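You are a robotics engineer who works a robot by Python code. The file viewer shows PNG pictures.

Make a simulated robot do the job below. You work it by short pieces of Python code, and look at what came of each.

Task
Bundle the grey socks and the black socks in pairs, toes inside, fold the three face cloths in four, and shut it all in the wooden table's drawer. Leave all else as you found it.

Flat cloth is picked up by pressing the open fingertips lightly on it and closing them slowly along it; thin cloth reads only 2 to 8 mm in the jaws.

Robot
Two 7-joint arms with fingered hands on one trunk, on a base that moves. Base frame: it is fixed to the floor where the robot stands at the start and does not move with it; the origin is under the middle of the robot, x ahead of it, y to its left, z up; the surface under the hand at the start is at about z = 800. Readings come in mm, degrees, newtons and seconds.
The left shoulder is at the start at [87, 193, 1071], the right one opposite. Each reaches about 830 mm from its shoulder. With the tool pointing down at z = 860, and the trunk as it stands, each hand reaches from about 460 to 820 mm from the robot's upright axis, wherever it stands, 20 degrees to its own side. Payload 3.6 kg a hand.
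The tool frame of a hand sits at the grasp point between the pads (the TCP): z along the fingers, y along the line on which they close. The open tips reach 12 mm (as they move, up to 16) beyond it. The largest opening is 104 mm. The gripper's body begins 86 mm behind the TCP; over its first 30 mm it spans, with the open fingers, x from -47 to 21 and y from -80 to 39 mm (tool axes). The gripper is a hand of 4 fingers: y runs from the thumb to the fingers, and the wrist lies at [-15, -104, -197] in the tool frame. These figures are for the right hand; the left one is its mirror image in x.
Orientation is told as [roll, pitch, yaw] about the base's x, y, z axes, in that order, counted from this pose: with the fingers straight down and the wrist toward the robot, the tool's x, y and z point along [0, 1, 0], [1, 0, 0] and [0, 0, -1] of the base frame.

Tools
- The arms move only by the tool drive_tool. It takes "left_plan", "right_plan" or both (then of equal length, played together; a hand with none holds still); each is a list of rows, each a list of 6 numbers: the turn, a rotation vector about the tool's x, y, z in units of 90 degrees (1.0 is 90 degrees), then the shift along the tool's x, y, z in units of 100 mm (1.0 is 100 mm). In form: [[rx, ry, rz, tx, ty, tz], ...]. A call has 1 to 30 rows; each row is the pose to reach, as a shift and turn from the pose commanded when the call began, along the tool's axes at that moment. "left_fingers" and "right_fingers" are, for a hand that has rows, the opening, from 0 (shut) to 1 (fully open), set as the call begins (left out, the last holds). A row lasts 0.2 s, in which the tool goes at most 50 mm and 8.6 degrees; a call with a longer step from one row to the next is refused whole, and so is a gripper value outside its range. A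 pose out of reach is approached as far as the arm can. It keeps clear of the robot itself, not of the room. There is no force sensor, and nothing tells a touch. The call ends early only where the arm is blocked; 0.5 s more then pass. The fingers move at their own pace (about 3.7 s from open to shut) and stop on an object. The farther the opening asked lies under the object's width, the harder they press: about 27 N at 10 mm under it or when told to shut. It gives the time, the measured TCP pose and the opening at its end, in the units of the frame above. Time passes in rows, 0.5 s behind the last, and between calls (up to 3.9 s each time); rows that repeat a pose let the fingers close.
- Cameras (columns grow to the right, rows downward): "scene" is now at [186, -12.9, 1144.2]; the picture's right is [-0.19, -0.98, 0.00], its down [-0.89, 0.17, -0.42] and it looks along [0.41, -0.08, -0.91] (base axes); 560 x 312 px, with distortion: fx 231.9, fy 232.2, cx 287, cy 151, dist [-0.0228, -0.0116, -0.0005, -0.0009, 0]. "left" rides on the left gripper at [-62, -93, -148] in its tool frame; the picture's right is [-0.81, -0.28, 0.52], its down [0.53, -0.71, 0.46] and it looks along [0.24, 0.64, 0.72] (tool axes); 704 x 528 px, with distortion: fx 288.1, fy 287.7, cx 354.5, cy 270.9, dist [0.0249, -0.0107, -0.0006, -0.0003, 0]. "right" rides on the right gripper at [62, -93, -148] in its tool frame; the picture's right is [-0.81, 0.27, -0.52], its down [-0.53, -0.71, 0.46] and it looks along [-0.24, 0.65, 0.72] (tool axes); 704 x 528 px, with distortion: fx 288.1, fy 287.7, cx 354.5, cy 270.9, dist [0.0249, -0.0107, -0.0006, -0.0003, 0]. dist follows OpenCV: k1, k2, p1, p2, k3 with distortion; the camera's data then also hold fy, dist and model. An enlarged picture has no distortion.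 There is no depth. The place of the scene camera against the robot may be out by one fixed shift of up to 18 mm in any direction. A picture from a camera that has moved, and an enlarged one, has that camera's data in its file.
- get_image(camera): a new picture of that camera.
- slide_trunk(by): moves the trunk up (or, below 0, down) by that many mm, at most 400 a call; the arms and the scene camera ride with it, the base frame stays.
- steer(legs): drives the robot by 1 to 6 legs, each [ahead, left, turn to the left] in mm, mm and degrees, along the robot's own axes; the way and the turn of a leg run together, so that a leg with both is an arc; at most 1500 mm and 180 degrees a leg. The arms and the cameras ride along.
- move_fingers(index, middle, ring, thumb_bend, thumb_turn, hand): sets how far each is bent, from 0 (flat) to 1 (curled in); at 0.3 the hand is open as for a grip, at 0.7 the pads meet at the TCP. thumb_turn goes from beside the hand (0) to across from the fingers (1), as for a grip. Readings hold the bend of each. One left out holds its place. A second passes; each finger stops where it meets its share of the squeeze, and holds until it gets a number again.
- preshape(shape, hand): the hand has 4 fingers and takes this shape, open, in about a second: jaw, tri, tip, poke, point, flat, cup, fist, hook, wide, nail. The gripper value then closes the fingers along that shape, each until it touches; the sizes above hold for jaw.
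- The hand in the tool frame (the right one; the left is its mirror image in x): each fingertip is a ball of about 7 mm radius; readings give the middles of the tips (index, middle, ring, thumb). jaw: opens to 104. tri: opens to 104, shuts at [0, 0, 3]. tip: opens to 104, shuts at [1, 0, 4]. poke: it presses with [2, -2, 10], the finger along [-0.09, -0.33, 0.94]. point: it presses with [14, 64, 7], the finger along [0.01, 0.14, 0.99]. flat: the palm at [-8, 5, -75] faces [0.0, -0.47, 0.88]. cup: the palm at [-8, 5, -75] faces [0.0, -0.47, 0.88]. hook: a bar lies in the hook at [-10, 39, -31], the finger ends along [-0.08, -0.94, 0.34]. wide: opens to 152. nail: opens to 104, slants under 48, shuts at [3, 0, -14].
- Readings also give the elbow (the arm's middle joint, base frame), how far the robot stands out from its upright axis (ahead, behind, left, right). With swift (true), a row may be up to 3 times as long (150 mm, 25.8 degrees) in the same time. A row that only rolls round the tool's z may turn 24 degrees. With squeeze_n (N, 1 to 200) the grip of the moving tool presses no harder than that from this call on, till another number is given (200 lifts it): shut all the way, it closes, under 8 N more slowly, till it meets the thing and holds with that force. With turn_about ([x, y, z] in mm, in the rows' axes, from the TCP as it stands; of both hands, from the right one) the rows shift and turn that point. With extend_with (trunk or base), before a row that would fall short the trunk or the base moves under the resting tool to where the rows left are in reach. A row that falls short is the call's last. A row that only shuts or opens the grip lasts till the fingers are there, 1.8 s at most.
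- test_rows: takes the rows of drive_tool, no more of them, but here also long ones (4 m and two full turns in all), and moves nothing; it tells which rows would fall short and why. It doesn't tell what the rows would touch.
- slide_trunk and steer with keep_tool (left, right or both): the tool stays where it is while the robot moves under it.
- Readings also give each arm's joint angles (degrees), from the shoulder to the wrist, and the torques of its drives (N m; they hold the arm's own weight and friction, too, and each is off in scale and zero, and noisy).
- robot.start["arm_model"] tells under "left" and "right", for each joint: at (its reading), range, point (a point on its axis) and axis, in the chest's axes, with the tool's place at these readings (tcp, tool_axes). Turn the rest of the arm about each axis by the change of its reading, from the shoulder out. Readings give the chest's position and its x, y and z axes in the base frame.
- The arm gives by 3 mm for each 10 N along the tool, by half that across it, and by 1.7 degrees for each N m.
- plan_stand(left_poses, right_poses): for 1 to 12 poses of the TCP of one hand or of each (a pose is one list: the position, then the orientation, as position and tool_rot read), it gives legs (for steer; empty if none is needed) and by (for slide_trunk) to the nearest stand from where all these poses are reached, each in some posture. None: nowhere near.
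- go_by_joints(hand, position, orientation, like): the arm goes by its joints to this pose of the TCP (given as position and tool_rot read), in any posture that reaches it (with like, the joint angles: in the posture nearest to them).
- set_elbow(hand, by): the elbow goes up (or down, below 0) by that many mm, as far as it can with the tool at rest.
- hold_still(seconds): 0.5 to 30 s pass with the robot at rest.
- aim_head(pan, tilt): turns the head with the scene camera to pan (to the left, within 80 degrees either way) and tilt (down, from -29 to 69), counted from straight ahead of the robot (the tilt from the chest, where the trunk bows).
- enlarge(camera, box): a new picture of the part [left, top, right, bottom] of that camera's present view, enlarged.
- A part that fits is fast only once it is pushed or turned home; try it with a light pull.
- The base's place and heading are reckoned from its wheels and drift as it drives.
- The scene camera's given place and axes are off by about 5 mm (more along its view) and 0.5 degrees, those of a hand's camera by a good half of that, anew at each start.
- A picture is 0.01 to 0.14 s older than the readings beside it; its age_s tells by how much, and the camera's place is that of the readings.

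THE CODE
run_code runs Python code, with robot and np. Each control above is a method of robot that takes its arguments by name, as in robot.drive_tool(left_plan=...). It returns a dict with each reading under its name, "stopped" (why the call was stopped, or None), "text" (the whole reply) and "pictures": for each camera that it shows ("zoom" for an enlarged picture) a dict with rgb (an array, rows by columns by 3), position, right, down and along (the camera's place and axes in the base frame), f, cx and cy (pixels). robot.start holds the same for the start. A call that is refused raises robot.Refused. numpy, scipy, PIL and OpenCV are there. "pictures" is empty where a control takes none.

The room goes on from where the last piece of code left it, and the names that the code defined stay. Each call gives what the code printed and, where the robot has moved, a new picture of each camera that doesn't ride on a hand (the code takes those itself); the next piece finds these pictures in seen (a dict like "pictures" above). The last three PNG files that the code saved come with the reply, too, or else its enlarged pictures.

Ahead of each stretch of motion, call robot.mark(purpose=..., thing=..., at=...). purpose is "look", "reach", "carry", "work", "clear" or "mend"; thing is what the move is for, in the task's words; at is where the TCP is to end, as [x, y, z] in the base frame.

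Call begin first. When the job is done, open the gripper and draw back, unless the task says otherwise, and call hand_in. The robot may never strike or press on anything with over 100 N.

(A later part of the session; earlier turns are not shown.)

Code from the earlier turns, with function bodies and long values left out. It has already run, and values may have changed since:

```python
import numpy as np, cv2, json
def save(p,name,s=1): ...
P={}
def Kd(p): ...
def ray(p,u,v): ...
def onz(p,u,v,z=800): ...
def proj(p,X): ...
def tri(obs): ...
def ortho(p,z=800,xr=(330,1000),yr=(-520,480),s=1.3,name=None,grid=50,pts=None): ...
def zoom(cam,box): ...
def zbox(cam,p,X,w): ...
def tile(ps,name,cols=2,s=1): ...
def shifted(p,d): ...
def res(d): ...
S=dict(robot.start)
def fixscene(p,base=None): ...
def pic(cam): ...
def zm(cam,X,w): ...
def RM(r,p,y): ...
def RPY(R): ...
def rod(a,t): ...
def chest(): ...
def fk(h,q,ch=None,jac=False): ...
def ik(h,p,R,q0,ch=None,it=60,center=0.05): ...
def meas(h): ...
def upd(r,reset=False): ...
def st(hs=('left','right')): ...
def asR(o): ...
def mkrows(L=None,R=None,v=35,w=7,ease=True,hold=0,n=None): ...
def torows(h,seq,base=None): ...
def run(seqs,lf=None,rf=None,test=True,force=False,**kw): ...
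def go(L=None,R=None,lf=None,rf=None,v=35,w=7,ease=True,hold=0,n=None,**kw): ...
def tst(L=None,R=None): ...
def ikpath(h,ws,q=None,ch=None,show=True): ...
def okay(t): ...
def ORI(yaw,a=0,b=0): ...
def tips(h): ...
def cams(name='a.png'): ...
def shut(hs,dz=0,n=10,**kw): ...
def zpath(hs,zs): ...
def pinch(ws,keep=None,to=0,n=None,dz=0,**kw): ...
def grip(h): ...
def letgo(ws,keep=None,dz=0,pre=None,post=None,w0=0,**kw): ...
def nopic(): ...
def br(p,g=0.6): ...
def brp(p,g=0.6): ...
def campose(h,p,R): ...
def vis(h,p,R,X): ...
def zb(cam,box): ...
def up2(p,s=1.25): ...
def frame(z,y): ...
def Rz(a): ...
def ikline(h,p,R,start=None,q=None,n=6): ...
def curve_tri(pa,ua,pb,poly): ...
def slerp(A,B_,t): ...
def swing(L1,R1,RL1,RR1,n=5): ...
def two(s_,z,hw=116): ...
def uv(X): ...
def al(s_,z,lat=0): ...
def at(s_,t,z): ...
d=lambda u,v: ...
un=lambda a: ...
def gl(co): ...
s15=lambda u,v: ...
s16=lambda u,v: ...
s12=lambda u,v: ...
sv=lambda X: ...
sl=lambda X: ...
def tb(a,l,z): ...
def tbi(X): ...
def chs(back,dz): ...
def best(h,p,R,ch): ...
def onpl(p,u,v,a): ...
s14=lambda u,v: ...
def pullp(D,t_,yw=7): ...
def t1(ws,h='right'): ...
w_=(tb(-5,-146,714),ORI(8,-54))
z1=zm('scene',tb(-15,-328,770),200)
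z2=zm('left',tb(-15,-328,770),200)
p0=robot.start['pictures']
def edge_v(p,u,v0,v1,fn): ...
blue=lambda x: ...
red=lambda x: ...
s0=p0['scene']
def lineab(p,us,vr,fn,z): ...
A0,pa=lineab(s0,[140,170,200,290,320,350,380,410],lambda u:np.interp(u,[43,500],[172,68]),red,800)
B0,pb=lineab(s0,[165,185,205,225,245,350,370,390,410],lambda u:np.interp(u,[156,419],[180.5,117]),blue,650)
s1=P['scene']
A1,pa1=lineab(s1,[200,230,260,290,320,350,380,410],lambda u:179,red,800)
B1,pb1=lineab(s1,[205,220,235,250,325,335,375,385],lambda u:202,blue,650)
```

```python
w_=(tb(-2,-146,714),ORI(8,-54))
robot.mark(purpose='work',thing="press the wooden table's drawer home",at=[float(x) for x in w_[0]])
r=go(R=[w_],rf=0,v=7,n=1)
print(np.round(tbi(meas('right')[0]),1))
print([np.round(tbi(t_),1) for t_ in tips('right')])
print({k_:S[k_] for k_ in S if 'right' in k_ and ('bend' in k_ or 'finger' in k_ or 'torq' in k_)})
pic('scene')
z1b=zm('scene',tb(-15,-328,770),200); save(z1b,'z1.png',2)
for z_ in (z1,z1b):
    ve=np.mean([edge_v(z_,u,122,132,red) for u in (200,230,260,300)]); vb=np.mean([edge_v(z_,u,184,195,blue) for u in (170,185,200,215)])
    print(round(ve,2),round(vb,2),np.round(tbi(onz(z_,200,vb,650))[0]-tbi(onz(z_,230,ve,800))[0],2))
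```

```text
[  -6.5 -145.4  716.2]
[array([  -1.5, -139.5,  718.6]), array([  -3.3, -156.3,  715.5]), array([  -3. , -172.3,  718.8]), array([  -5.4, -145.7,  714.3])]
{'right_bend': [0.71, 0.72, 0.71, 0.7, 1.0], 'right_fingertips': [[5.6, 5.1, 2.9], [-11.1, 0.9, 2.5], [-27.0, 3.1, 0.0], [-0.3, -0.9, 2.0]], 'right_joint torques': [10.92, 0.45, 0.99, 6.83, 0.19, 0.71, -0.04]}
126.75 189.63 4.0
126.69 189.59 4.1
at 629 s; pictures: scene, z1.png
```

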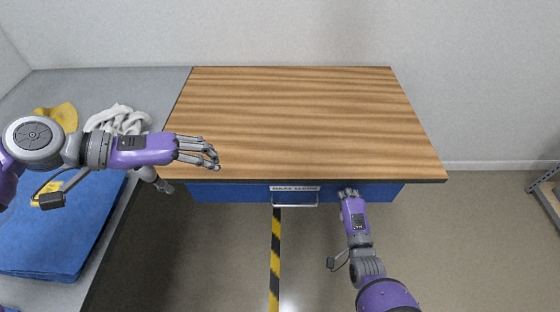

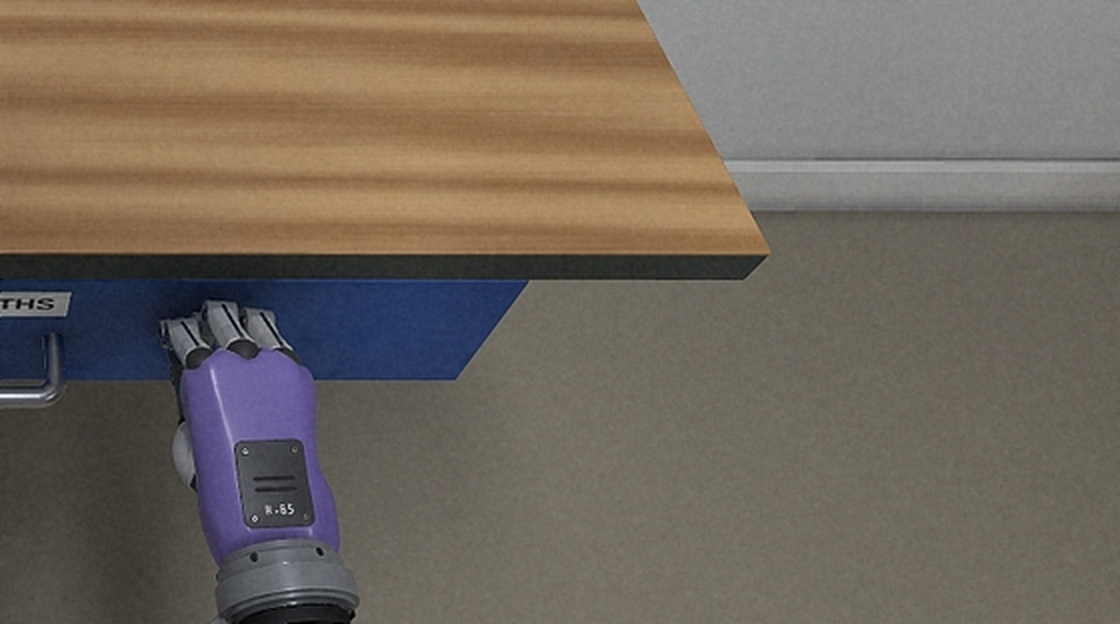

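```python
ws=[(tb(-70,-148,720),ORI(8,-54)),(tb(-180,-165,800),ORI(12,-50))]
print(t1(ws))
robot.mark(purpose='clear',thing="wooden table's drawer",at=[float(x) for x in ws[-1][0]])
r=go(R=ws,rf=95,v=18,w=4)
st()
pic('scene'); save(P['scene'],'s_now.png',2)
pic('right'); save(P['right'],'r_now.png',1)
pic('left'); save(P['left'],'l_now.png',1)
z1c=zm('scene',tb(-15,-328,770),200)
z_=z1c
ve=np.mean([edge_v(z_,u,122,132,red) for u in (200,230,260,300)]); vb=np.mean([edge_v(z_,u,184,195,blue) for u in (170,185,200,215)])
print(round(ve,2),round(vb,2),np.round(tbi(onz(z_,200,vb,650))[0]-tbi(onz(z_,230,ve,800))[0],2))
```

```text
every row is in reach
L [272.1, 133.3, 969.0] [0.0, -22.2, -66.1] w 90.4 cmd [271.4 133.1 967.1] q [34, 76, -33, 117, 122, -40, -66]
R [226.1, -239.5, 801.0] [0.1, -50.2, 11.9] w 95.9 cmd [ 226.2 -240.3  800. ] q [-24, 12, -4, 106, 9, 25, -3]
127.1 189.81 4.2
at 632 s; pictures: scene, s_now.png, r_now.png, l_now.png
```

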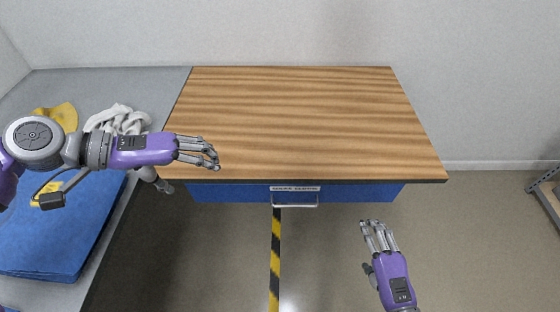

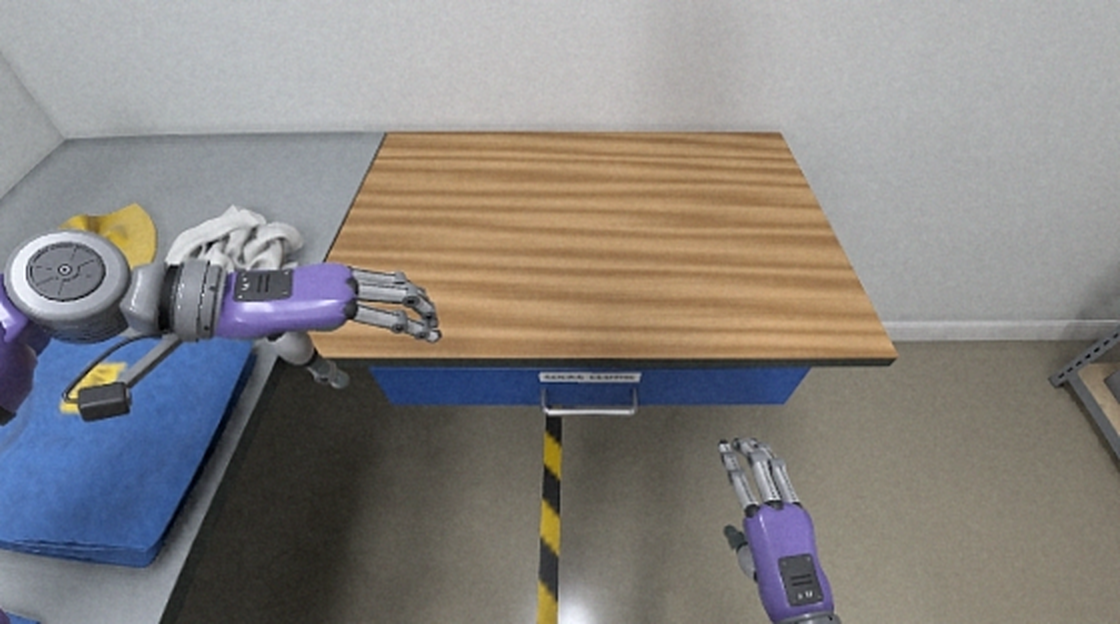

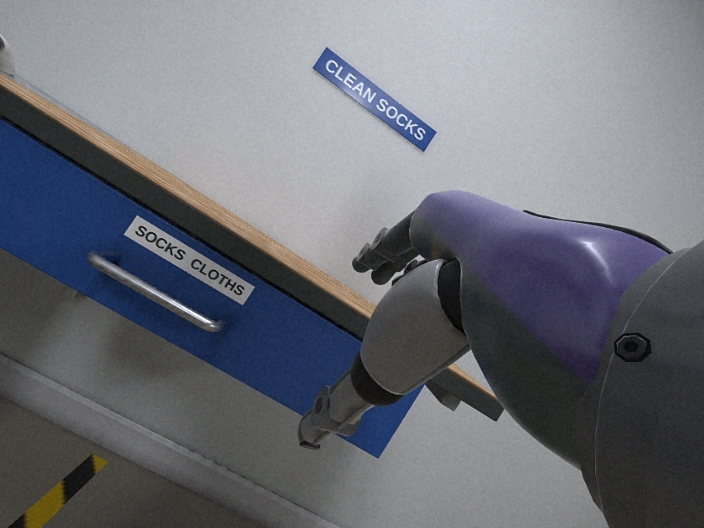

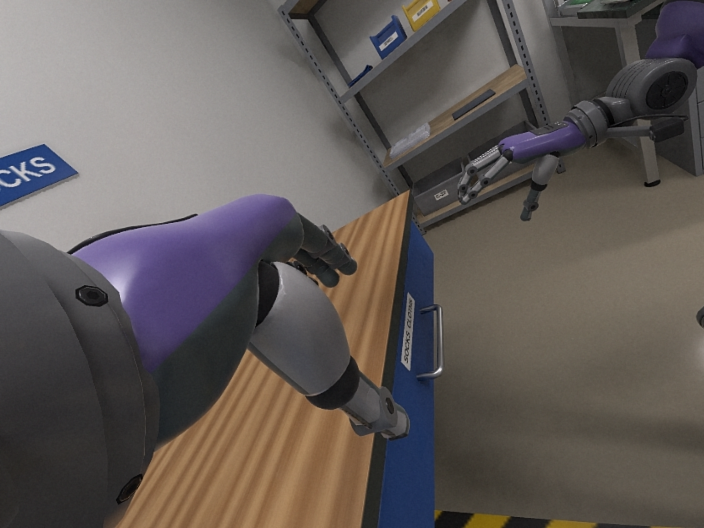

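Request:
hand_in()

```text
Handed in.
```

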